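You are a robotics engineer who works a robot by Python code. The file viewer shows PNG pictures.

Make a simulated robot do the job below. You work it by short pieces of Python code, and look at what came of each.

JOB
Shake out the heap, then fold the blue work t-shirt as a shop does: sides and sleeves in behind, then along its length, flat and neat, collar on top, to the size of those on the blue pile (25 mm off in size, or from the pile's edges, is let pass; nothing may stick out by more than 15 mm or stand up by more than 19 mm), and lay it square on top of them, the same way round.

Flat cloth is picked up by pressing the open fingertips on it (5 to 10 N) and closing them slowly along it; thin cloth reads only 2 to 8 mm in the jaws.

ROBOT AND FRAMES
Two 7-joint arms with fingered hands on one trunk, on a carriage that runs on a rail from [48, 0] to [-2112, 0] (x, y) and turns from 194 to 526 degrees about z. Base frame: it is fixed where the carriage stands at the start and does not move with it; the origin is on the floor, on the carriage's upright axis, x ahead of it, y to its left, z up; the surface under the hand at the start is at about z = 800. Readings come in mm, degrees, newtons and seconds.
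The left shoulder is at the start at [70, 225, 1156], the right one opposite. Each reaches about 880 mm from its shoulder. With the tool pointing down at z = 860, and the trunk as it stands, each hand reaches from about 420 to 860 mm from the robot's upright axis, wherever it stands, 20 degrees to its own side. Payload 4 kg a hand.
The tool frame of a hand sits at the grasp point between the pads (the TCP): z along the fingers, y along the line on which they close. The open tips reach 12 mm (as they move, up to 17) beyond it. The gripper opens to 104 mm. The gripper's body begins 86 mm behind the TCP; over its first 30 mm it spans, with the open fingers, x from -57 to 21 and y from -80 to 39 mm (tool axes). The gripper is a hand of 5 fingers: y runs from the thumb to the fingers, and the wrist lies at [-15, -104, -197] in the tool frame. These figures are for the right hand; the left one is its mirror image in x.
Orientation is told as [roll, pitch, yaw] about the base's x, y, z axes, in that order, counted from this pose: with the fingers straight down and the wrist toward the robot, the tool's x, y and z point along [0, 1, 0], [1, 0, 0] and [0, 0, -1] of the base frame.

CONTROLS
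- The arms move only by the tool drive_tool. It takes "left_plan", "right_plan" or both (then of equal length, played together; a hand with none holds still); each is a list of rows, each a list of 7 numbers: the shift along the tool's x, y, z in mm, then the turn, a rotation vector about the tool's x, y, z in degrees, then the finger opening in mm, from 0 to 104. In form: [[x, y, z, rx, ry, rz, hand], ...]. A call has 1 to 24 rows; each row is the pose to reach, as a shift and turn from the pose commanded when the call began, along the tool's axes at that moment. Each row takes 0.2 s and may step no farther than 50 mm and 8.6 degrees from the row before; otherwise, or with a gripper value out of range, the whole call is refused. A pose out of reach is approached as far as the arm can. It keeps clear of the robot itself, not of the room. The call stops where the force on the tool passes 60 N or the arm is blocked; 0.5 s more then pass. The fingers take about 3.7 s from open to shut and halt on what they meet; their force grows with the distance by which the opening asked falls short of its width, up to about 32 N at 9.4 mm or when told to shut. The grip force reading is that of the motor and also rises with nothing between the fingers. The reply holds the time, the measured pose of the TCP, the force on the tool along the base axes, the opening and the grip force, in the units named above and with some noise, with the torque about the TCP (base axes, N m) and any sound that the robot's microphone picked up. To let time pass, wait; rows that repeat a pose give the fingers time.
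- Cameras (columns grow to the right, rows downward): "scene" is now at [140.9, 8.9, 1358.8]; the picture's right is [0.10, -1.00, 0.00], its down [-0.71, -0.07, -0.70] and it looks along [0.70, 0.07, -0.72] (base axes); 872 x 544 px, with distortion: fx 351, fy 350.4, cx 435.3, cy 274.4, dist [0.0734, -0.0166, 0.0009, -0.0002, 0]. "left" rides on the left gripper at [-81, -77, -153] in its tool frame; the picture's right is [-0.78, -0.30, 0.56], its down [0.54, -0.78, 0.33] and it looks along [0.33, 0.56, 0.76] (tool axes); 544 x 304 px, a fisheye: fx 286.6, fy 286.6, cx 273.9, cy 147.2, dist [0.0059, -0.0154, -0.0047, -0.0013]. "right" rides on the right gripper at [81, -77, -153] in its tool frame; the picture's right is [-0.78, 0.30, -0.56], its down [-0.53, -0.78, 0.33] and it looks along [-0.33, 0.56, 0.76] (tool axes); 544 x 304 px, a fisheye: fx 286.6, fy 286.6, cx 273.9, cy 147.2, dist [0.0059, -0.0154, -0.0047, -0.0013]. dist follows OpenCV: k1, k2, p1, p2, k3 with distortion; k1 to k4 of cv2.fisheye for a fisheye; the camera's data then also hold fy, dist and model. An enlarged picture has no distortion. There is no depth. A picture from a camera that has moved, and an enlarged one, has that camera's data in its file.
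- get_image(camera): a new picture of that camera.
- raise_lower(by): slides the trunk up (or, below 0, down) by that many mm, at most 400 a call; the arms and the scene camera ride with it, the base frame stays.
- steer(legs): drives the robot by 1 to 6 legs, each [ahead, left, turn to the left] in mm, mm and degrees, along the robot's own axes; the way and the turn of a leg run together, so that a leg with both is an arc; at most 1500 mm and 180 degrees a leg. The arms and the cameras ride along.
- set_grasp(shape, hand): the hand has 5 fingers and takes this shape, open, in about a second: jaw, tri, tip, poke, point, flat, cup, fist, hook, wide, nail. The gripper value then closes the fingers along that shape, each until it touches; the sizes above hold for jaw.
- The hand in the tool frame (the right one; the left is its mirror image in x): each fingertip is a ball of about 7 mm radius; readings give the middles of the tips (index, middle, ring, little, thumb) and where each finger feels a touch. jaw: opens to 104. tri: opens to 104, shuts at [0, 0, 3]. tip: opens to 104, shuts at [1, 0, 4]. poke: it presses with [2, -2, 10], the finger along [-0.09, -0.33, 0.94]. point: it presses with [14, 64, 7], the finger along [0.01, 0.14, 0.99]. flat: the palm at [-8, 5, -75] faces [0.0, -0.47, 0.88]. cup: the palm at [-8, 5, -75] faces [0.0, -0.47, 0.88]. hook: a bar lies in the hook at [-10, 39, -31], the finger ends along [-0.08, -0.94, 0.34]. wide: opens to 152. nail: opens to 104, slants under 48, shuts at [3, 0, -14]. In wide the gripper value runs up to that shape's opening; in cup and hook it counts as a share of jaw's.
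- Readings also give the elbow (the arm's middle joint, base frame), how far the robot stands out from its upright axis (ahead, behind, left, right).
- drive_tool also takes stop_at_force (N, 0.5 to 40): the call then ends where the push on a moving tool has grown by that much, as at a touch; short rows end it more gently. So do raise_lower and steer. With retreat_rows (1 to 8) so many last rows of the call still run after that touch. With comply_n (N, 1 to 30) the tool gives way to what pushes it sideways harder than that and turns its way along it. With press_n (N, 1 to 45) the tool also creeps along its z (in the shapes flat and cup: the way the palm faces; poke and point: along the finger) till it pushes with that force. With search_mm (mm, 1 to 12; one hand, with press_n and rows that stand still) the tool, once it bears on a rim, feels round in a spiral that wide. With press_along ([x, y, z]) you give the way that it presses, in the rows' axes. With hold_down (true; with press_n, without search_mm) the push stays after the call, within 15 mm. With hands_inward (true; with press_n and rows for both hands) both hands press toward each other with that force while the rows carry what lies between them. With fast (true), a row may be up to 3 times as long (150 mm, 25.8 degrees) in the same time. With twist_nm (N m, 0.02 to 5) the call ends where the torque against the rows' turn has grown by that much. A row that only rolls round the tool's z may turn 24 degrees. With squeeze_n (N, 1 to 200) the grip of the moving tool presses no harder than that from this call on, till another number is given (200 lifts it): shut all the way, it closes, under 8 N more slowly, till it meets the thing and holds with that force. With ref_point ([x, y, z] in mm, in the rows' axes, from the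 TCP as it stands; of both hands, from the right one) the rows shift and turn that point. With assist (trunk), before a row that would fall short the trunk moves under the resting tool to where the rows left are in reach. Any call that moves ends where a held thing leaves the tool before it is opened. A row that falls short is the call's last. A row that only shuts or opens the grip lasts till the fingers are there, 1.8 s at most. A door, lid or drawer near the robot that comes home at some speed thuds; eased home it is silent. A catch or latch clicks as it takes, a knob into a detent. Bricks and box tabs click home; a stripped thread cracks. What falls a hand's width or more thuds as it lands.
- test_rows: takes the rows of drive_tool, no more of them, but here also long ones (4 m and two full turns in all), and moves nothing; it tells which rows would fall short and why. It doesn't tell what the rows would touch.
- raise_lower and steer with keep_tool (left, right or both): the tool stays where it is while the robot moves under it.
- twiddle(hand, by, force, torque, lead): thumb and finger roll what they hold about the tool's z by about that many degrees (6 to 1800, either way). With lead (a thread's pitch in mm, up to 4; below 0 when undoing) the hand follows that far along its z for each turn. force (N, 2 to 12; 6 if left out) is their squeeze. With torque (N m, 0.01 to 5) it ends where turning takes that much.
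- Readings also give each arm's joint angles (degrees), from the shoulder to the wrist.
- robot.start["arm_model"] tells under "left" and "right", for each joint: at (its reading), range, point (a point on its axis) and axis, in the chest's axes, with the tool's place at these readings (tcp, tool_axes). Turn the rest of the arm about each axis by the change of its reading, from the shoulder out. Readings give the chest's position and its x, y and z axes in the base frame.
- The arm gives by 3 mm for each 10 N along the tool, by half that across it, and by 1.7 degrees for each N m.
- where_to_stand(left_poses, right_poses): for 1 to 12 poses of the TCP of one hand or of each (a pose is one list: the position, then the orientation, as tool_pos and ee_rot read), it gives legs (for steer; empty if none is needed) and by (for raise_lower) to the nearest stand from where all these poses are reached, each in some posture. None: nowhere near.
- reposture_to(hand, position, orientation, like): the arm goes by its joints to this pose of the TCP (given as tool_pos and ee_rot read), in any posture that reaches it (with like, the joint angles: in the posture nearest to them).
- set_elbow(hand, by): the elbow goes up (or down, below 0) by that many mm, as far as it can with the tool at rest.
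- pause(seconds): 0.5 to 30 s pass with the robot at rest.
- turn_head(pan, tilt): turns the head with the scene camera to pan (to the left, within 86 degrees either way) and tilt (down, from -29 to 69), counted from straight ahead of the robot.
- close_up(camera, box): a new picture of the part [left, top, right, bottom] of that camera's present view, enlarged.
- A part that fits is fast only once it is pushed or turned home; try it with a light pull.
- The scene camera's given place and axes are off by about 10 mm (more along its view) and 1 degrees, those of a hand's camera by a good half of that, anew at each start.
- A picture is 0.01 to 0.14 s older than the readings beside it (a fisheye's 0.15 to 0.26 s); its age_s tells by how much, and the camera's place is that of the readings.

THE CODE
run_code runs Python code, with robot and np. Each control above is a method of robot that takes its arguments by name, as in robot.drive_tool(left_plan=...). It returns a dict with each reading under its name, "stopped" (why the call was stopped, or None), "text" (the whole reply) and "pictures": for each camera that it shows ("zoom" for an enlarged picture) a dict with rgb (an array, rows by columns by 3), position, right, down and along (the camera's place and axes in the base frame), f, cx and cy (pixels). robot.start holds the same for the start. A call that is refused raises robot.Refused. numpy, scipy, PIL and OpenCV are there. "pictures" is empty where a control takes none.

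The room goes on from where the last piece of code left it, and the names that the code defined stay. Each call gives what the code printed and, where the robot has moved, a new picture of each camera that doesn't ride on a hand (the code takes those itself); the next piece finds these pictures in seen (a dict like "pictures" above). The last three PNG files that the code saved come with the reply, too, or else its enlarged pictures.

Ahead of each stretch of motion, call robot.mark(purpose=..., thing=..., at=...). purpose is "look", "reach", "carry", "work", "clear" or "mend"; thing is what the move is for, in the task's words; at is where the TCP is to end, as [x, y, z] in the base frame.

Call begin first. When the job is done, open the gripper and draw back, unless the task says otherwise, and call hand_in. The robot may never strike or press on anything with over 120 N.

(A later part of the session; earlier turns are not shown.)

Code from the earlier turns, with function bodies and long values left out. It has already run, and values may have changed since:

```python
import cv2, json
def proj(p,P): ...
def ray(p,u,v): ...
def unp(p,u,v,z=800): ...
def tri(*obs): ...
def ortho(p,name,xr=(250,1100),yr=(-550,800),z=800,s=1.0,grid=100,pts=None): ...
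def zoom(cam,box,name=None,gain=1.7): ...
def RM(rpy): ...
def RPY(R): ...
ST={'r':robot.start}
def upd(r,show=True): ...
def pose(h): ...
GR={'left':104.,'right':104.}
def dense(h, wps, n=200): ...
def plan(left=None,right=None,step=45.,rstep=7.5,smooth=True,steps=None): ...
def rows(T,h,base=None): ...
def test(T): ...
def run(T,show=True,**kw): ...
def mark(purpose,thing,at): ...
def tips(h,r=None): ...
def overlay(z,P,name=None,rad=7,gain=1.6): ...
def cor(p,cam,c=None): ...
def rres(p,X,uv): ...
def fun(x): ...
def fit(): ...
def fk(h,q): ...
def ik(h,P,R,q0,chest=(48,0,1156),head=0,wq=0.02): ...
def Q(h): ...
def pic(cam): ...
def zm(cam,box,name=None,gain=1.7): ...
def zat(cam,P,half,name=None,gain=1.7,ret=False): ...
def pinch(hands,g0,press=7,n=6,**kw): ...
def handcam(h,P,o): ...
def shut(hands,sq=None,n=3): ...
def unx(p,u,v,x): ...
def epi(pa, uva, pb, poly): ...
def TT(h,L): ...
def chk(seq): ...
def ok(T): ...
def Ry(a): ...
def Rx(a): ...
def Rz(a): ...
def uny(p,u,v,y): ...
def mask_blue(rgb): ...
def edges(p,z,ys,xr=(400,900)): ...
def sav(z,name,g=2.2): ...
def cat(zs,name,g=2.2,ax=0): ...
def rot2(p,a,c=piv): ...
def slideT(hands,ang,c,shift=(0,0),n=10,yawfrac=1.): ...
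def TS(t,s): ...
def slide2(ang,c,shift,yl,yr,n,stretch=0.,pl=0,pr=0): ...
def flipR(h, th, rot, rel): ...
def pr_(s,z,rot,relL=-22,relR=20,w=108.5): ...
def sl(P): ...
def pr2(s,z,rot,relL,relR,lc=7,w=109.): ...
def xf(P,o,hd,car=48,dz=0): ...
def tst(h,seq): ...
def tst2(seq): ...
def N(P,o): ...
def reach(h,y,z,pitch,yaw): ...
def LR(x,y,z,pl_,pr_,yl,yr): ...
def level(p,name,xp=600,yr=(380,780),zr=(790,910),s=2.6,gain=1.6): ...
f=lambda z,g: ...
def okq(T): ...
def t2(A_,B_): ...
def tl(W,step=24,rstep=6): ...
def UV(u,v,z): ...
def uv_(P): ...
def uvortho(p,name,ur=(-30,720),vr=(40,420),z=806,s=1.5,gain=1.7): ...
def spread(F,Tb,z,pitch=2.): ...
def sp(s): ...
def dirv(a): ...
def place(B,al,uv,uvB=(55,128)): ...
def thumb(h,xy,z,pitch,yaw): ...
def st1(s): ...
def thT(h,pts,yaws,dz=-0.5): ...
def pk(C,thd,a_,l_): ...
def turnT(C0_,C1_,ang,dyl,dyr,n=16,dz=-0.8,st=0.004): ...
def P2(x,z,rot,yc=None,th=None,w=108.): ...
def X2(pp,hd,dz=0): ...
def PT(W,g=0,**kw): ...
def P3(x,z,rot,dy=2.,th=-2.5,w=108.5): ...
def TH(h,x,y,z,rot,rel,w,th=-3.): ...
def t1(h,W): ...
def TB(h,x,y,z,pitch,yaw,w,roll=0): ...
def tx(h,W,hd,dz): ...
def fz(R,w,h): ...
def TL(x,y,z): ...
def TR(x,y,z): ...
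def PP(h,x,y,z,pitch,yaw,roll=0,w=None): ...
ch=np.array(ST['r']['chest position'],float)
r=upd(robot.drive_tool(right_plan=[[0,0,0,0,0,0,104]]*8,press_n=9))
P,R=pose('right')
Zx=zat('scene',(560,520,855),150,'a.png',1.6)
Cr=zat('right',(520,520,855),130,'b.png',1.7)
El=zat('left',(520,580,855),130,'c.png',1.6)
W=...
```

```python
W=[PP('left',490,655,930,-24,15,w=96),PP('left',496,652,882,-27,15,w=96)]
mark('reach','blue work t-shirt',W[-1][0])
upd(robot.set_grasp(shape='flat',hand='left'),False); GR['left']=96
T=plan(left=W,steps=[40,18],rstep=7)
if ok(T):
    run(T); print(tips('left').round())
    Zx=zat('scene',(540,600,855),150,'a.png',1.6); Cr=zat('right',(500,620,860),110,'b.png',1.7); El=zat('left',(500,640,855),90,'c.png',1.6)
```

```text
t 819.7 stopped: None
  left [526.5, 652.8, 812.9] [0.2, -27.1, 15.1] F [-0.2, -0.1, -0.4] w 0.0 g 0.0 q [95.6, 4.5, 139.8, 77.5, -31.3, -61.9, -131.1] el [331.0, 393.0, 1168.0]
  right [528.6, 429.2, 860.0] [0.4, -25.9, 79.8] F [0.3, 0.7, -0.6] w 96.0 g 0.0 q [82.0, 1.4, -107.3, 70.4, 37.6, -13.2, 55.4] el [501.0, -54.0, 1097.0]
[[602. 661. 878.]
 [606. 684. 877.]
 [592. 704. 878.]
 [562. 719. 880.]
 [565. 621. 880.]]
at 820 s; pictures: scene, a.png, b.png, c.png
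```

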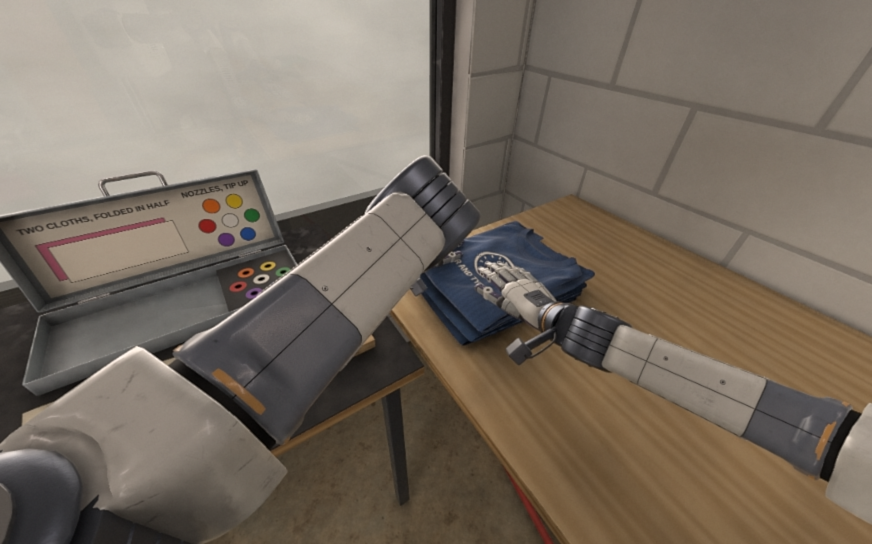

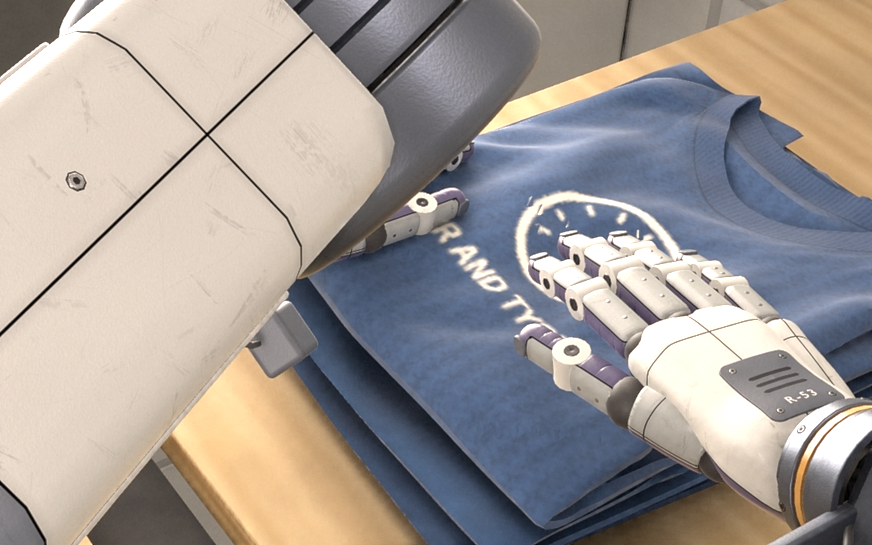

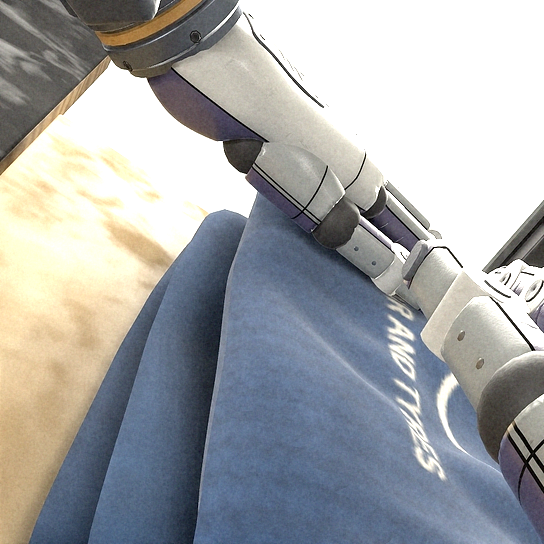

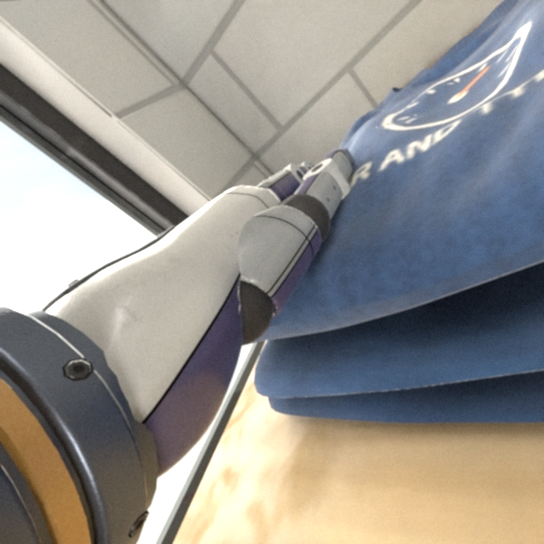

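```python
W=[PP('left',490,652,860,-28.5,15,w=96)]
mark('work','blue work t-shirt',W[-1][0])
run(plan(left=W,step=6,rstep=2),False); print(tips('left').round(),ST['r']['left_wrist_force'])
r=upd(robot.drive_tool(left_plan=[[0,0,0,0,0,0,96]]*8,press_n=10))
P,R=pose('left'); print('palm',(P+R@np.array([8,5,-75.])).round(),tips('left').round()); print([l for l in r['text'].split('\n') if 'touch' in l or 'moment' in l])
Cr=zat('right',(500,620,860),110,'b.png',1.7); El=zat('left',(500,640,855),90,'c.png',1.6)
```

```text
[[597. 659. 860.]
 [601. 683. 860.]
 [586. 703. 859.]
 [557. 719. 860.]
 [559. 621. 860.]] [0.7, 0.4, 2.6]
t 823.1 stopped: None
  left [522.3, 651.2, 789.2] [-0.5, -28.5, 14.8] F [0.6, 1.3, 9.2] w 0.0 g 0.1 q [89.6, 3.9, 137.5, 74.4, -26.2, -65.0, -130.1] el [332.0, 391.0, 1135.0]
  right [527.7, 428.3, 861.1] [0.4, -26.0, 79.8] F [0.2, 0.9, -0.6] w 96.0 g 0.2 q [81.7, 1.3, -107.2, 70.1, 37.4, -13.1, 55.4] el [501.0, -53.0, 1098.0]
palm [490. 652. 857.] [[596. 659. 856.]
 [601. 683. 857.]
 [586. 702. 856.]
 [556. 718. 857.]
 [558. 623. 858.]]
['left_moment: [-0.23, -0.14, -0.02]', 'right_moment: [-0.01, -0.01, 0.01]']
at 823 s; pictures: scene, b.png, c.png
```

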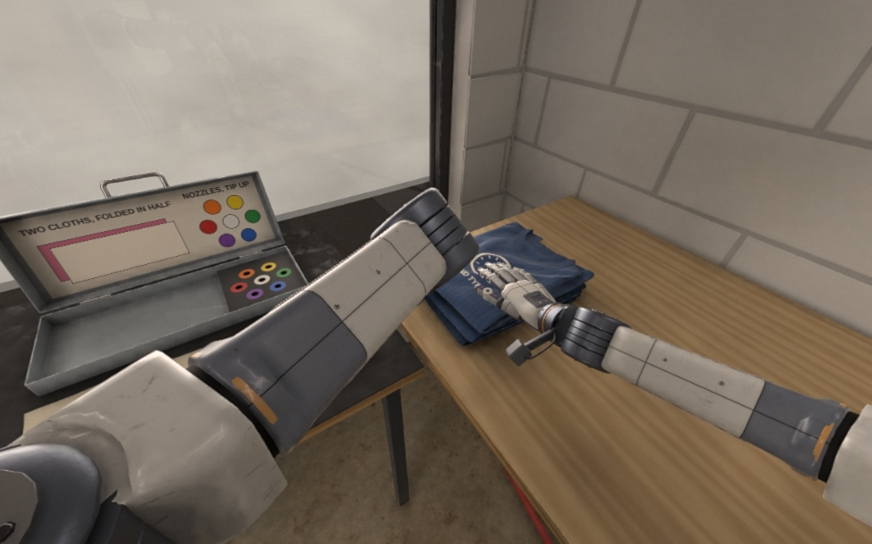

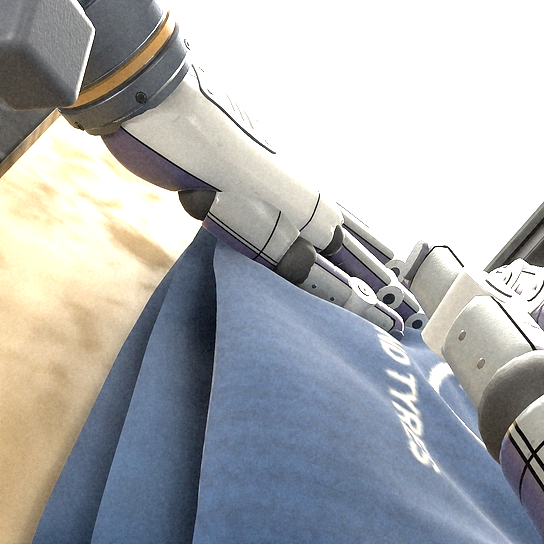

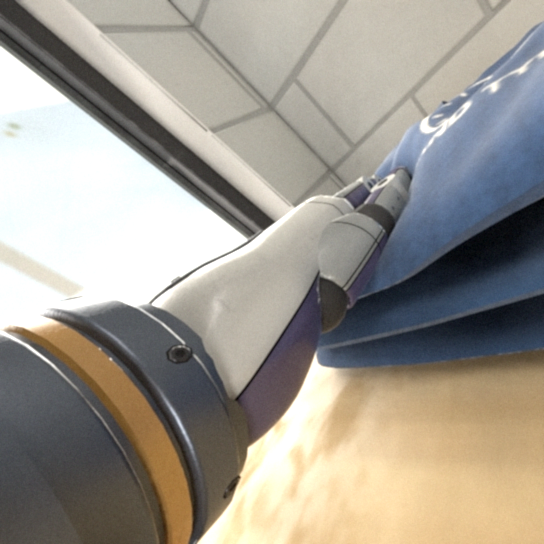

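```python
W=[PP('left',490,652,885,-28,15,w=96),PP('left',560,650,915,-26,10,w=96),PP('left',605,648,905,-27,8,w=96)]
print(t1('left',W+[PP('left',608,648,855,-28,8,w=96)]))
mark('reach','blue work t-shirt',W[-1][0])
run(plan(left=W,steps=[13,35,30],rstep=6))
Cr=zat('right',(520,600,860),130,'b.png',1.7); El=zat('left',(660,620,855),110,'c.png',1.6); Zx=zat('scene',(600,560,855),190,'a.png',1.6)
```

```text
every row is in reach
t 826.1 stopped: None
  left [636.6, 644.7, 829.9] [0.2, -26.7, 7.9] F [-0.1, -0.2, -0.4] w 0.0 g 0.0 q [87.5, 2.8, 131.2, 50.8, -36.4, -51.6, -112.0] el [334.1, 386.0, 1123.0]
  right [528.4, 429.2, 860.2] [0.4, -25.9, 79.8] F [0.2, 0.5, -1.0] w 96.0 g 0.0 q [81.9, 1.4, -107.3, 70.3, 37.6, -13.2, 55.4] el [501.0, -54.0, 1097.0]
at 826 s; pictures: scene, b.png, c.png, a.png
```

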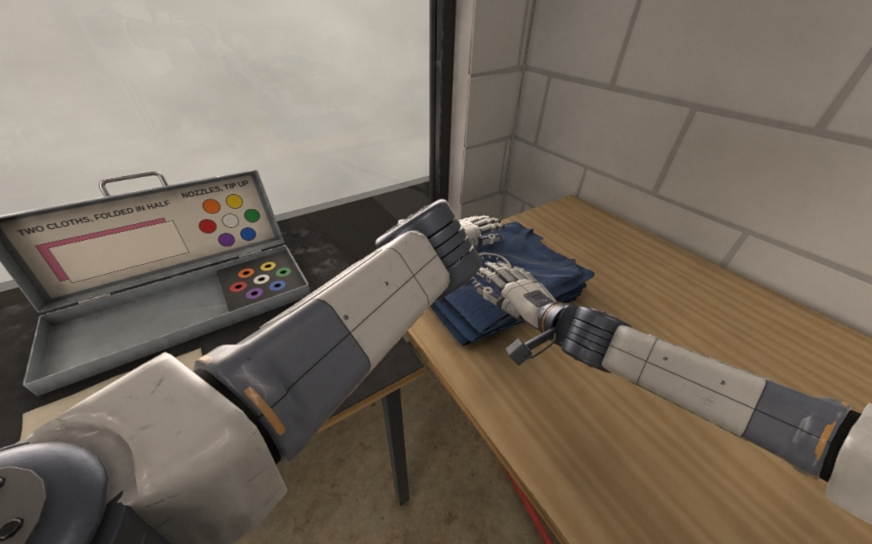

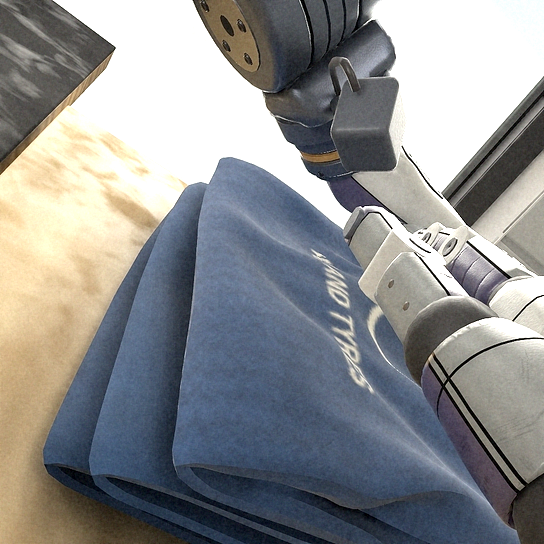

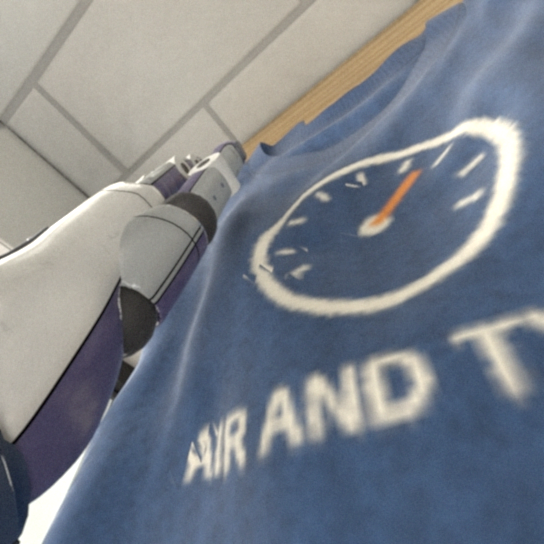

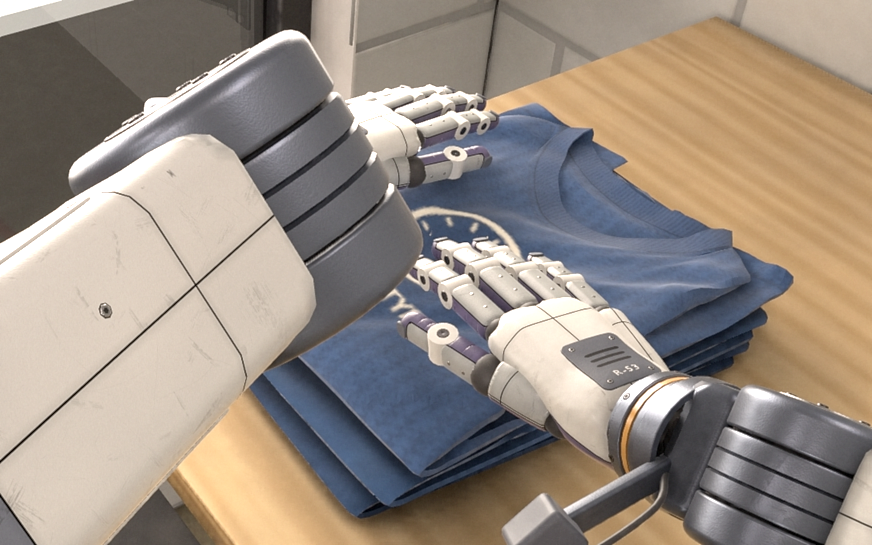

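```python
WL=[PP('left',607,650,888,-25,8,w=96),PP('left',608,650,866,-25,8,w=96)]
WR=[PP('right',600,445,900,-26,55,w=104),PP('right',600,448,864,-27,55,w=104)]
T=plan(left=WL,right=WR,steps=[30,9],rstep=7)
if ok(T):
    mark('work','blue work t-shirt',WL[-1][0]); run(T,False)
    print(tips('left').round(),tips('right').round(),ST['r']['left_wrist_force'],ST['r']['right_wrist_force'])
    r=upd(robot.drive_tool(left_plan=[[0,0,0,0,0,0,96]]*7,right_plan=[[0,0,0,0,0,0,104]]*7,press_n=9))
    for h,s in(('left',8),('right',-8)):
        P,R=pose(h); print('palm',(P+R@np.array([s,5,-75.])).round(),tips(h)[:,2].round())
    Cr=zat('right',(520,560,860),130,'b.png',1.7); Zx=zat('scene',(600,560,855),190,'a.png',1.6)
```

```text
[[712. 645. 861.]
 [721. 668. 859.]
 [709. 689. 859.]
 [681. 708. 861.]
 [673. 611. 863.]] [[644. 544. 861.]
 [668. 541. 860.]
 [680. 521. 861.]
 [685. 488. 862.]
 [594. 523. 862.]] [0.0, 0.3, 1.1] [0.7, 0.3, 1.1]
t 830.1 stopped: None
  left [635.3, 645.4, 791.8] [-0.3, -25.3, 8.2] F [1.0, 2.0, 8.3] w 0.0 g 0.0 q [80.6, 4.3, 127.3, 42.8, -33.5, -49.3, -108.3] el [324.0, 393.0, 1084.0]
  right [609.2, 476.1, 788.6] [0.1, -26.9, 54.9] F [2.0, 2.0, 7.8] w 96.0 g 0.0 q [63.9, -17.4, -89.1, 32.5, 12.2, -20.2, 63.5] el [415.0, 31.0, 1011.0]
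palm [607. 650. 862.] [855. 855. 854. 856. 859.]
palm [599. 447. 858.] [854. 855. 854. 856. 856.]
at 831 s; pictures: scene, b.png, a.png
```

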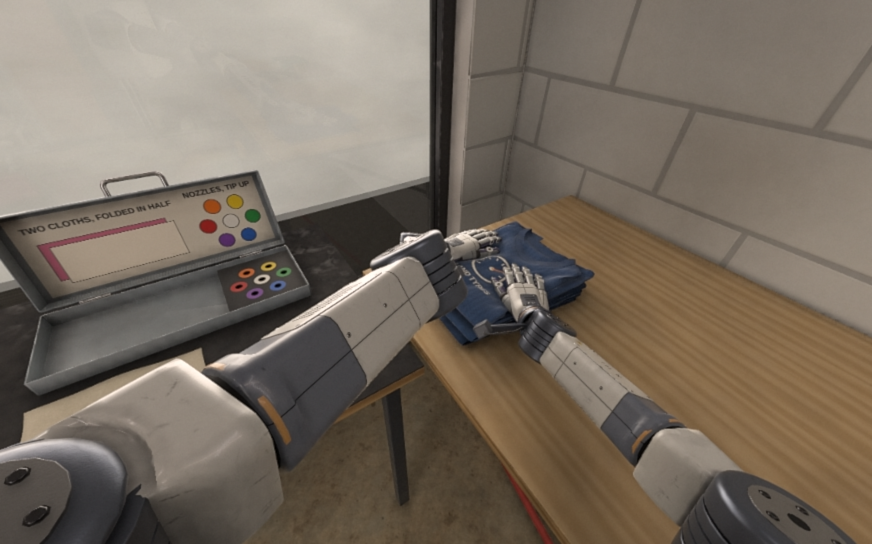

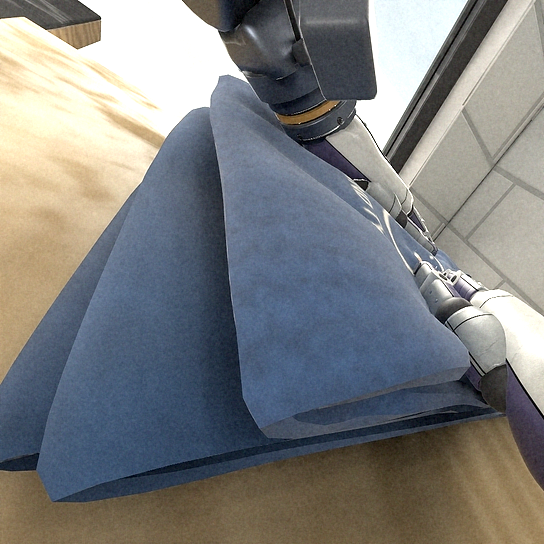

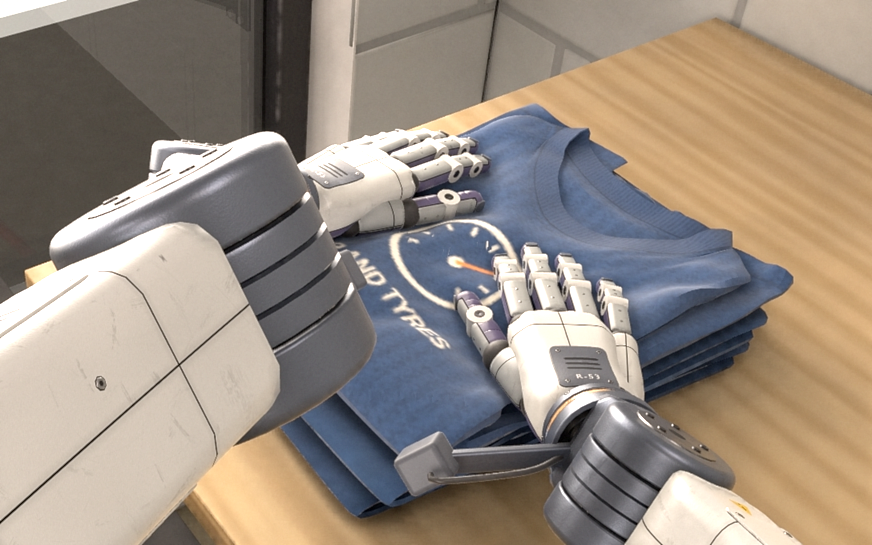

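```python
WL=[PP('left',607,650,895,-25,8,w=96),((520,700,1010),(0,-14,10),96)]
WR=[PP('right',599,447,892,-27,55,w=104),((690,290,950),(0,-24,62),104)]
T=plan(left=WL,right=WR,steps=[16,45],rstep=7)
if ok(T):
    mark('clear','blue work t-shirt',WL[-1][0]); run(T)
    Zt=zat('scene',(630,560,855),200,'a.png',1.6)
    ortho(Zt,'b.png',xr=(420,860),yr=(380,760),z=856,s=2.2,grid=50)
    Cr=zat('right',(630,540,855),210,'c.png',1.7)
```

```text
t 833.5 stopped: None
  left [520.2, 699.7, 1004.6] [0.4, -13.7, 9.9] F [0.1, 0.0, -0.2] w 0.0 g 0.2 q [106.2, 1.1, 111.5, 68.8, -60.8, -69.8, -91.6] el [327.0, 377.0, 1239.0]
  right [690.5, 290.6, 945.9] [-0.3, -24.1, 62.1] F [0.2, 1.1, -0.5] w 0.0 g 0.1 q [88.3, 22.8, -99.1, 78.9, 55.1, -23.8, 40.2] el [531.0, -175.0, 1138.0]
at 833 s; pictures: scene, a.png, b.png, c.png
```

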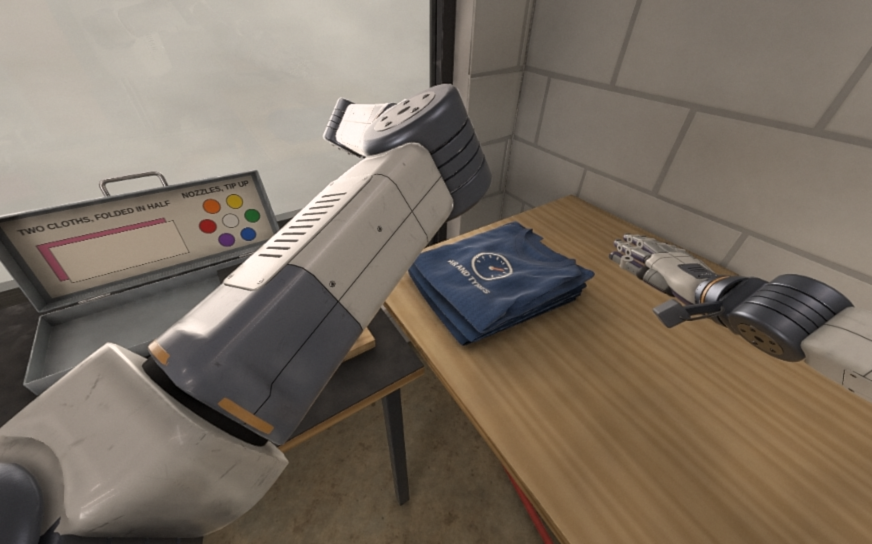

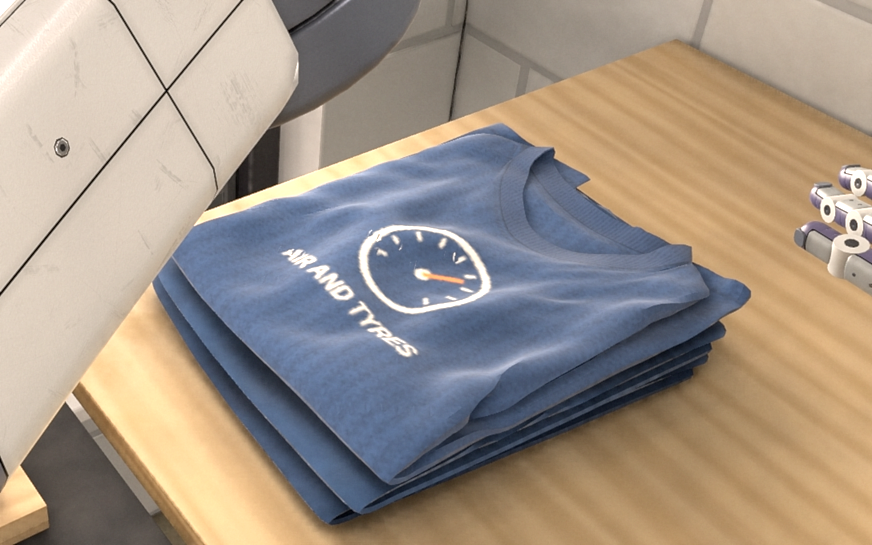

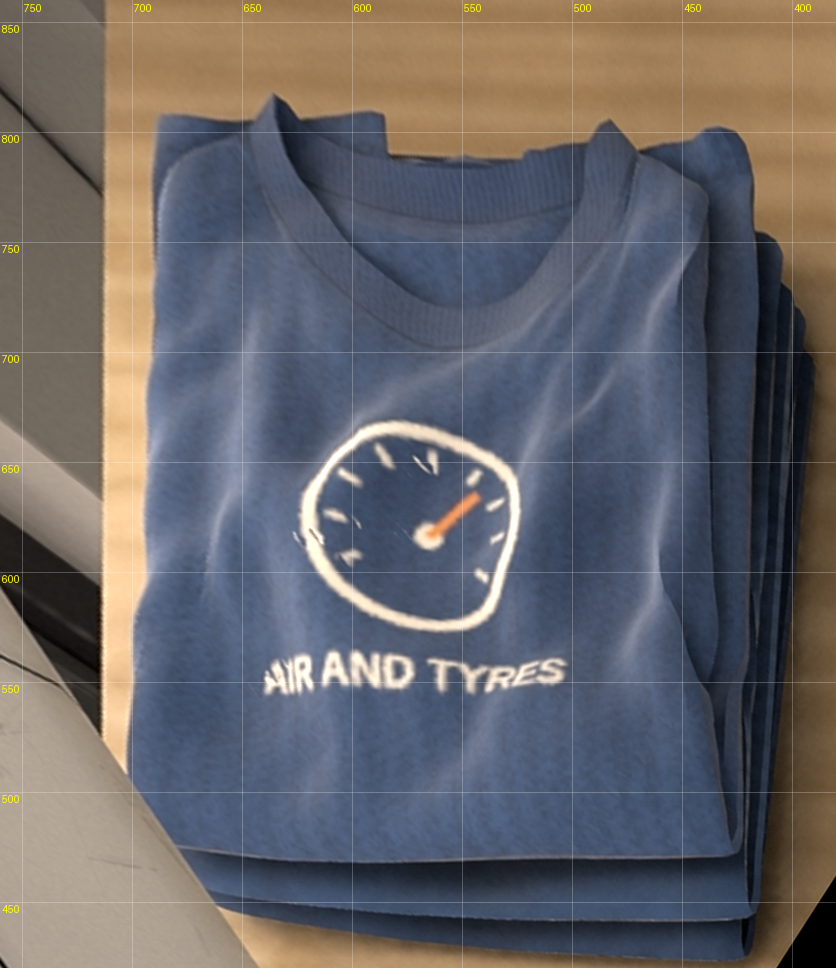

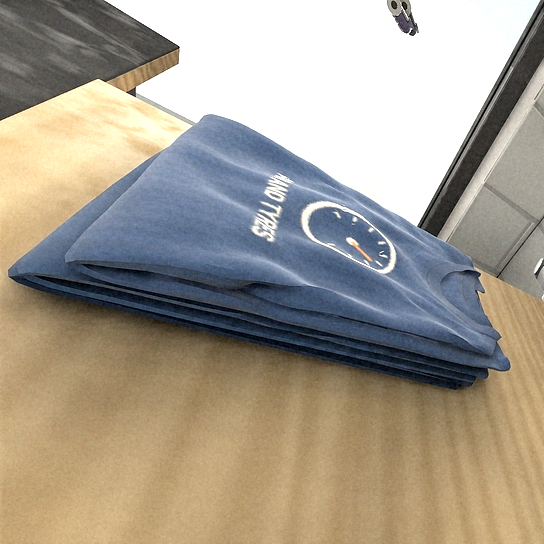

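```python
S1=zat('scene',(770,560,856),95,'a.png',1.7)
R1=zat('right',(770,540,856),110,'b.png',1.9)
L1=zat('left',(770,560,856),140,'c.png',1.7)
print(S1['position'],R1['position'],L1['position'])
```

```text
[ 155.64  110.18 1367.27] [ 556.89  215.22 1050.93] [ 422.12  602.96 1133.34]
at 833 s; pictures: a.png, b.png, c.png
```

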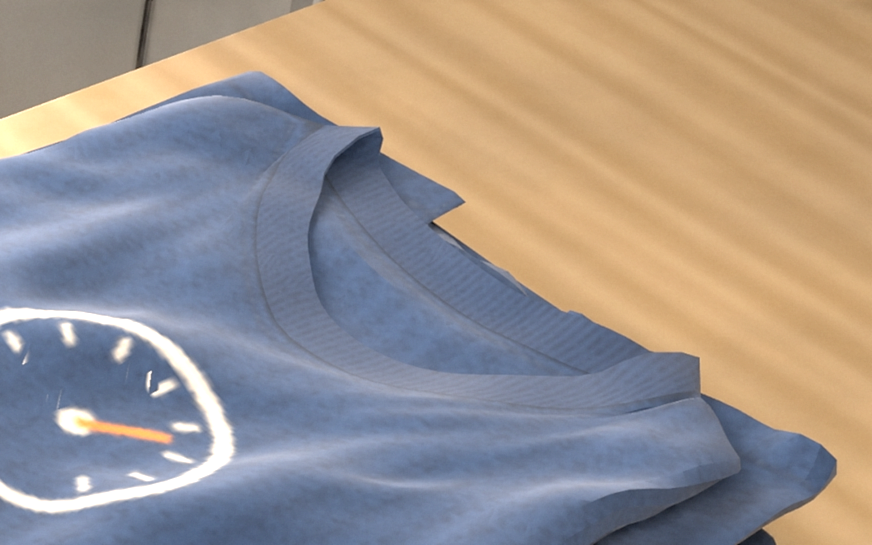

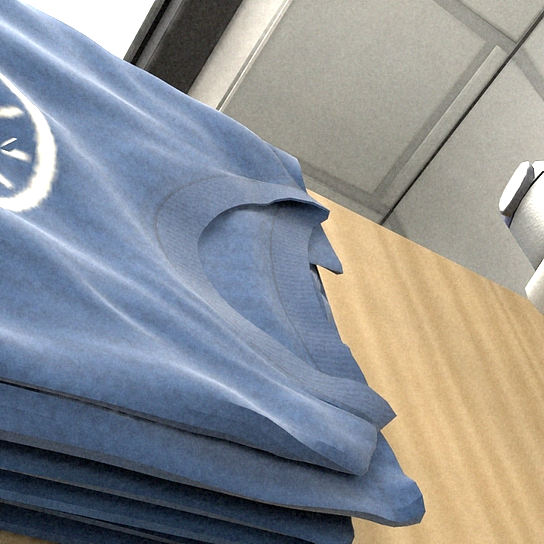

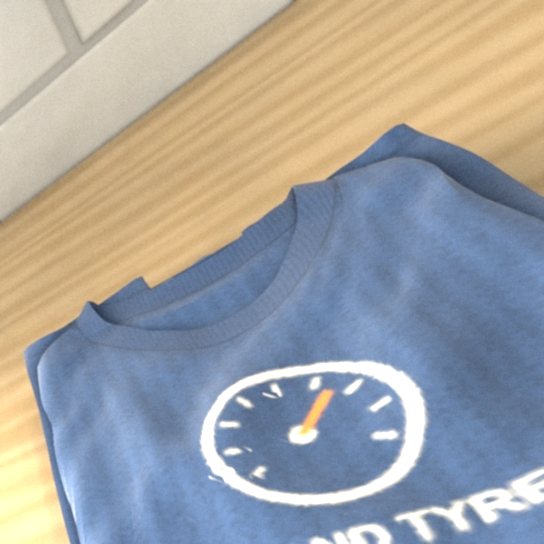

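```python
for nm,o in [('hub',[(S1,73,420),(L1,302,435),(Cr,352,243)]),('tipL',[(S1,380,129),(R1,328,210),(L1,89,301)]),('tipR',[(S1,699,358),(R1,397,415),(L1,294,185)]),('hemL',[(S1,258,72),(R1,297,158),(L1,25,351)]),('flap',[(S1,465,202),(R1,342,273),(L1,142,277)]),('hemR',[(S1,836,462),(R1,424,508),(L1,402,124)]),('shR',[(S1,741,468),(R1,367,472),(L1,415,158)]),('collar front',[(S1,275,318),(R1,158,240),(L1,220,347)])]:
    X,e=tri(*o); print(nm,X.round(),e)
S2=zat('scene',(550,490,856),95,'a.png',1.7)
R2=zat('right',(560,490,856),110,'b.png',1.9)
L2=zat('left',(540,560,856),170,'c.png',1.7)
```

```text
hub [618. 566. 853.] [1.4, 1.0, 1.7]
tipL [813. 632. 858.] [0.7, 0.5, 0.2]
tipR [812. 486. 851.] [0.3, 0.7, 0.9]
hemL [816. 696. 848.] [0.9, 0.6, 0.8]
flap [816. 592. 849.] [0.7, 0.3, 0.4]
hemR [804. 428. 853.] [1.0, 1.1, 0.7]
shR [774. 439. 853.] [1.4, 3.3, 4.5]
collar front [717. 576. 841.] [6.8, 4.9, 2.5]
at 833 s; pictures: a.png, b.png, c.png
```

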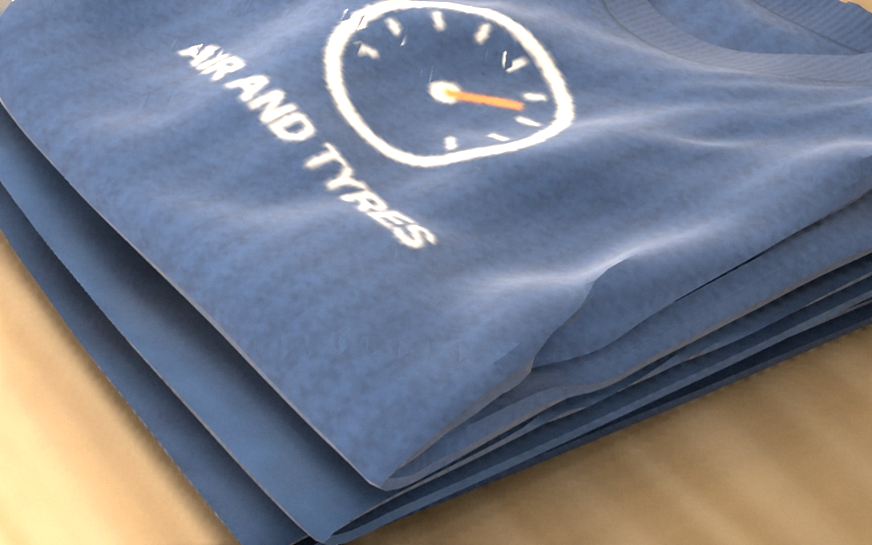

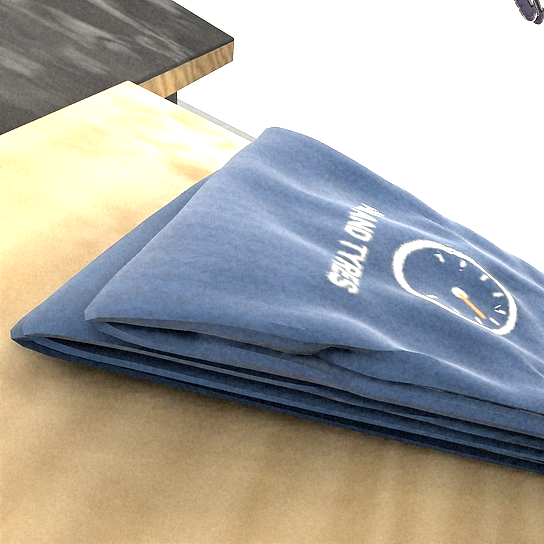

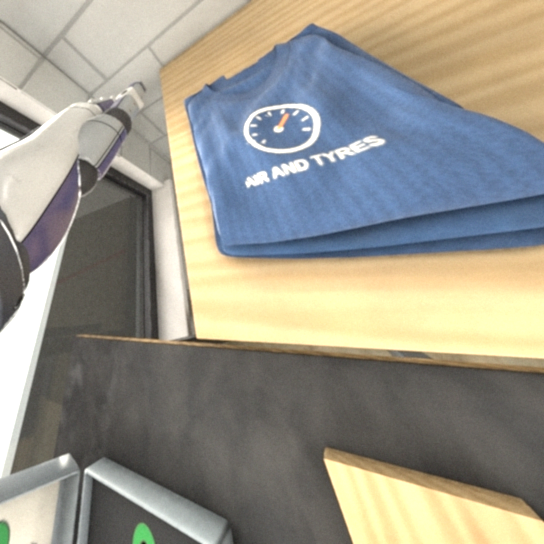

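```python
for nm,o in [('NR',[(S2,382,488),(R2,85,319)]),('ridge1',[(S2,630,259),(R2,405,350)]),('ridge2',[(S2,592,285),(R2,365,347)]),('lip',[(S2,530,372),(R2,310,354)]),('S',[(S2,420,247),(R2,342,291),(L2,378,148)]),('A',[(S2,180,53),(R2,362,206),(L2,247,187)]),('NL',[(R2,267,129),(L2,222,247)]),('T',[(S2,322,160),(R2,358,252),(L2,316,162)])]:
    X,e=tri(*o); print(nm,X.round(),e)
def ony(p,u,v,y):
    o,dd=ray(p,u,v); return o+dd*(y-o[1])/dd[1]
R3=zat('right',(630,690,856),190,'b.png',1.3)
im=R3['rgb'].astype(int); blue=(im[...,2]-im[...,0]>12)&(im[...,2]<200)
out=[]
for u in range(100,470,15):
    col=np.where(blue[:,u])[0]
    # first run of blue of 12 px
    for v in col:
        if blue[v:v+12,u].all(): out.append(ony(R3,u,v,685).round().astype(int).tolist()); break
print(out)
for z in (845,855): print(z,[unp(L2,u,v,z).round().tolist() for u,v in((230,247),(300,239),(380,223),(460,209),(540,195))],'pile',[unp(L2,u,v,828).round().tolist() for u,v in((230,255),(300,254),(380,247),(460,238),(540,228))])
```

```text
NR [477. 430. 848.] [0.6, 0.6]
ridge1 [583. 438. 881.] [4.4, 4.4]
ridge2 [567. 437. 877.] [5.6, 5.6]
lip [544. 437. 856.] [0.9, 0.9]
S [547. 501. 858.] [3.5, 0.7, 3.9]
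A [544. 637. 855.] [1.3, 3.0, 1.9]
NL [478. 697. 850.] [2.0, 2.0]
T [549. 555. 859.] [1.2, 0.9, 0.5]
[[478, 685, 856], [485, 685, 861], [492, 685, 863], [499, 685, 865], [507, 685, 866], [515, 685, 866], [523, 685, 867], [531, 685, 866], [540, 685, 865], [550, 685, 864], [559, 685, 864], [569, 685, 865], [580, 685, 862], [591, 685, 861], [603, 685, 860], [614, 685, 861], [626, 685, 861], [639, 685, 860], [653, 685, 858], [667, 685, 859], [682, 685, 858], [698, 685, 856], [713, 685, 857], [730, 685, 856], [749, 685, 855]]
845 [[479.0, 688.0, 845.0], [474.0, 609.0, 845.0], [477.0, 541.0, 845.0], [477.0, 490.0, 845.0], [477.0, 452.0, 845.0]] pile [[473.0, 696.0, 828.0], [463.0, 617.0, 828.0], [459.0, 550.0, 828.0], [459.0, 499.0, 828.0], [458.0, 460.0, 828.0]]
855 [[477.0, 685.0, 855.0], [473.0, 609.0, 855.0], [475.0, 543.0, 855.0], [475.0, 494.0, 855.0], [475.0, 457.0, 855.0]] pile [[473.0, 696.0, 828.0], [463.0, 617.0, 828.0], [459.0, 550.0, 828.0], [459.0, 499.0, 828.0], [458.0, 460.0, 828.0]]
at 833 s; pictures: b.png
```

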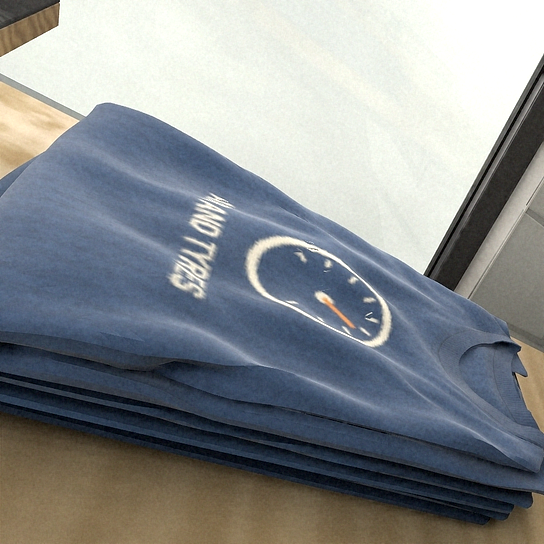

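```python
S4=zat('scene',(590,450,862),45,'a.png',1.8)
R4=zat('right',(590,450,862),55,'b.png',2.2)
L4=zat('left',(590,450,862),70,'c.png',1.8)
```

```text
at 833 s; pictures: a.png, b.png, c.png
```

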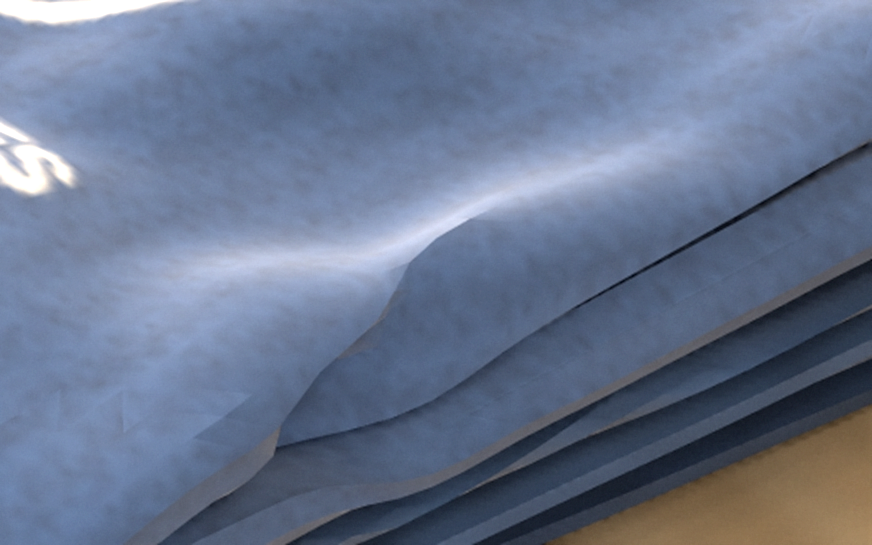

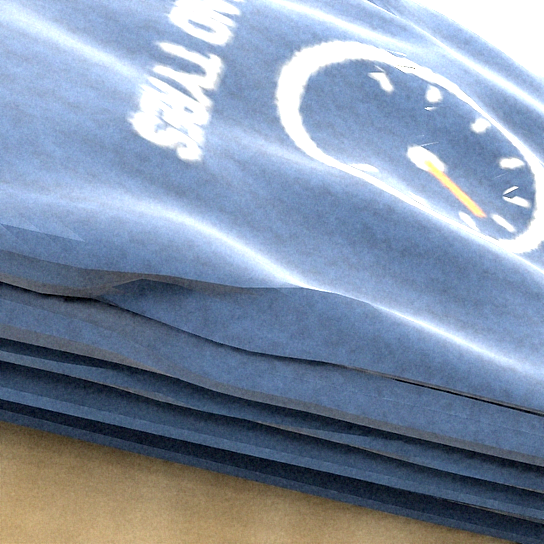

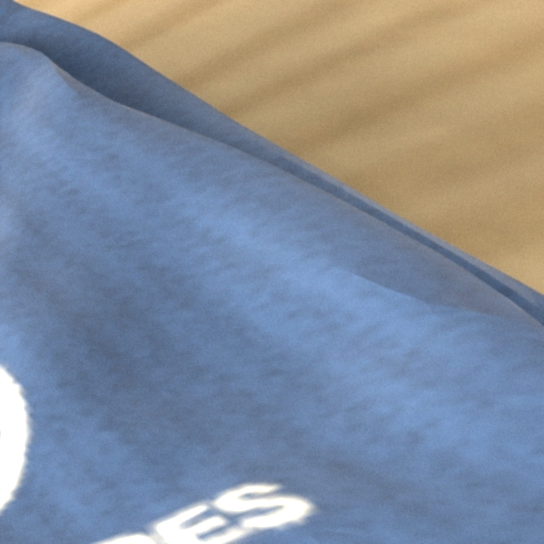

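```python
def dens(c,n=60):
    c=np.array(c,float); s=np.r_[0,np.cumsum(np.linalg.norm(np.diff(c,axis=0),axis=1))]; t=np.linspace(0,s[-1],n)
    return np.c_[np.interp(t,s,c[:,0]),np.interp(t,s,c[:,1])]
cS=dens([(520,205),(470,218),(440,237),(410,263),(380,318),(340,355),(315,380),(280,428),(275,452)])
cR=dens([(380,305),(340,293),(305,287),(240,287),(190,279),(150,277),(110,285)])
for u,v in [(355,275),(400,293),(440,306),(480,313),(510,319)]:
    b=min(((sum(tri((L4,u,v),(S4,*a))[1]),tuple(a.round())) for a in cS)); X=tri((L4,u,v),(S4,*b[1]))[0]
    b2=min(((sum(tri((L4,u,v),(R4,*a))[1]),tuple(a.round())) for a in cR)); X2=tri((L4,u,v),(R4,*b2[1]))[0]
    print(X.round(),round(b[0],1),X2.round(),round(b2[0],1))
```

```text
[599. 454. 866.] 0.2 [599. 454. 866.] 0.2
[589. 452. 866.] 0.4 [589. 452. 866.] 0.2
[582. 450. 866.] 0.4 [582. 450. 866.] 0.2
[577. 447. 866.] 0.2 [577. 447. 865.] 0.2
[573. 445. 866.] 0.2 [573. 445. 865.] 0.4
at 833 s; pictures: none, as the robot has not moved
```

```python
from scipy import ndimage as ndi
def samp(p,X,Y,Z):
    uv=proj(p,np.stack([X,Y,Z],-1)).astype(np.float32); g=p['rgb'].astype(np.float32).mean(-1)
    H,W=g.shape; m=(uv[...,0]>1)&(uv[...,0]<W-2)&(uv[...,1]>1)&(uv[...,1]<H-2)
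    return cv2.remap(np.log(g+8),uv[...,0],uv[...,1],cv2.INTER_LINEAR,borderMode=cv2.BORDER_REPLICATE),m
def hp(a): return cv2.GaussianBlur(a,(0,0),0.9)-cv2.GaussianBlur(a,(0,0),3.5)
def ncc(a,b,s=6):
    a=a/np.sqrt(cv2.GaussianBlur(a*a,(0,0),3)+1e-6); b=b/np.sqrt(cv2.GaussianBlur(b*b,(0,0),3)+1e-6)
    return cv2.GaussianBlur(a*b,(0,0),s)/np.sqrt(cv2.GaussianBlur(a*a,(0,0),s)*cv2.GaussianBlur(b*b,(0,0),s)+1e-9)
def tile(cx_,cy_,cams,half=60):
    ps={c:zat(c,(cx_,cy_,856),{'scene':70,'right':80,'left':85}[c]) for c in cams}
    xs=np.arange(cx_+half,cx_-half,-1.); ys=np.arange(cy_+half,cy_-half,-1.); X,Y=np.meshgrid(xs,ys,indexing='ij')
    zs=np.arange(838,882,1.); best=None
    A=[hp(samp(ps[cams[0]],X,Y,np.full_like(X,z))[0]) for z in zs]
    res=[]
    for off in np.arange(-3,3.1,1):
        a=ps[cams[0]]['position']; b=ps[cams[1]]['position']; c=np.array([cx_,cy_,856.])
        e=((a-c)/(a[2]-856)-(b-c)/(b[2]-856))[:2]; e/=np.linalg.norm(e); n=np.array([-e[1],e[0]])*off
        V=np.array([ncc(A[i],hp(samp(ps[cams[1]],X+n[0],Y+n[1],np.full_like(X,z))[0])) for i,z in enumerate(zs)])
        res.append((V.max(0).mean(),off,V))
    s,off,V=max(res,key=lambda t:t[0]); return X,Y,zs[V.argmax(0)],V.max(0),off,s
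import time; t0=time.time()
X,Y,Zm,C,off,s=tile(590,500,('scene','right')); print(off,s,time.time()-t0); print(Zm[10::12,10::12].astype(int)); print((C[10::12,10::12]*10).astype(int))
X,Y,Zm,C,off,s=tile(590,500,('scene','left')); print(off,s,time.time()-t0); print(Zm[10::12,10::12].astype(int)); print((C[10::12,10::12]*10).astype(int))
```

```text
3.0 0.7236032 4.368293523788452
[[853 854 840 866 861 858 855 856 861 861]
 [854 856 858 860 862 858 854 857 861 863]
 [854 858 860 861 860 855 855 858 862 864]
 [855 865 861 861 857 854 877 875 864 865]
 [855 857 859 860 857 854 855 872 865 866]
 [856 857 859 860 857 855 854 861 866 866]
 [858 857 858 860 858 857 858 864 866 866]
 [861 859 858 860 862 858 860 864 867 867]
 [862 861 862 864 864 864 863 864 867 867]
 [861 861 863 865 866 865 864 865 867 868]]
[[9 7 4 3 6 6 6 6 8 9]
 [9 6 5 5 6 5 7 6 8 9]
 [8 5 6 8 6 6 6 5 8 9]
 [6 4 7 8 6 7 3 4 7 8]
 [7 7 7 7 6 7 4 4 8 8]
 [9 9 7 7 6 7 7 7 8 8]
 [8 8 7 7 5 8 8 8 8 8]
 [8 8 7 5 7 6 6 5 6 8]
 [8 8 4 6 7 7 6 5 6 7]
 [7 8 7 8 8 8 7 6 7 7]]
1.0 0.65965194 8.726032257080078
[[853 854 856 861 861 846 855 877 858 868]
 [854 855 858 841 861 845 855 852 860 861]
 [854 857 860 861 861 856 854 853 863 863]
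 [855 859 861 861 869 855 854 853 865 865]
 [856 858 860 861 869 855 855 866 866 844]
 [856 857 859 861 859 856 875 857 866 864]
 [858 857 859 860 859 858 876 844 845 867]
 [863 861 860 862 863 878 878 844 857 858]
 [864 862 862 865 866 866 844 844 880 874]
 [863 862 863 866 867 866 865 865 866 859]]
[[9 7 4 3 5 5 6 5 6 8]
 [9 7 4 4 6 6 7 4 6 7]
 [8 5 6 7 6 5 8 6 6 7]
 [7 4 7 8 5 7 8 6 7 8]
 [8 7 6 8 5 7 7 5 7 6]
 [9 9 5 7 5 5 5 4 7 6]
 [8 8 7 7 7 5 4 5 5 4]
 [8 8 7 6 6 4 3 5 4 4]
 [8 8 6 6 7 4 5 4 2 2]
 [8 6 5 8 9 8 6 5 3 4]]
at 833 s; pictures: 1691_zoom.png, 1693_zoom.png, 1695_zoom.png
```

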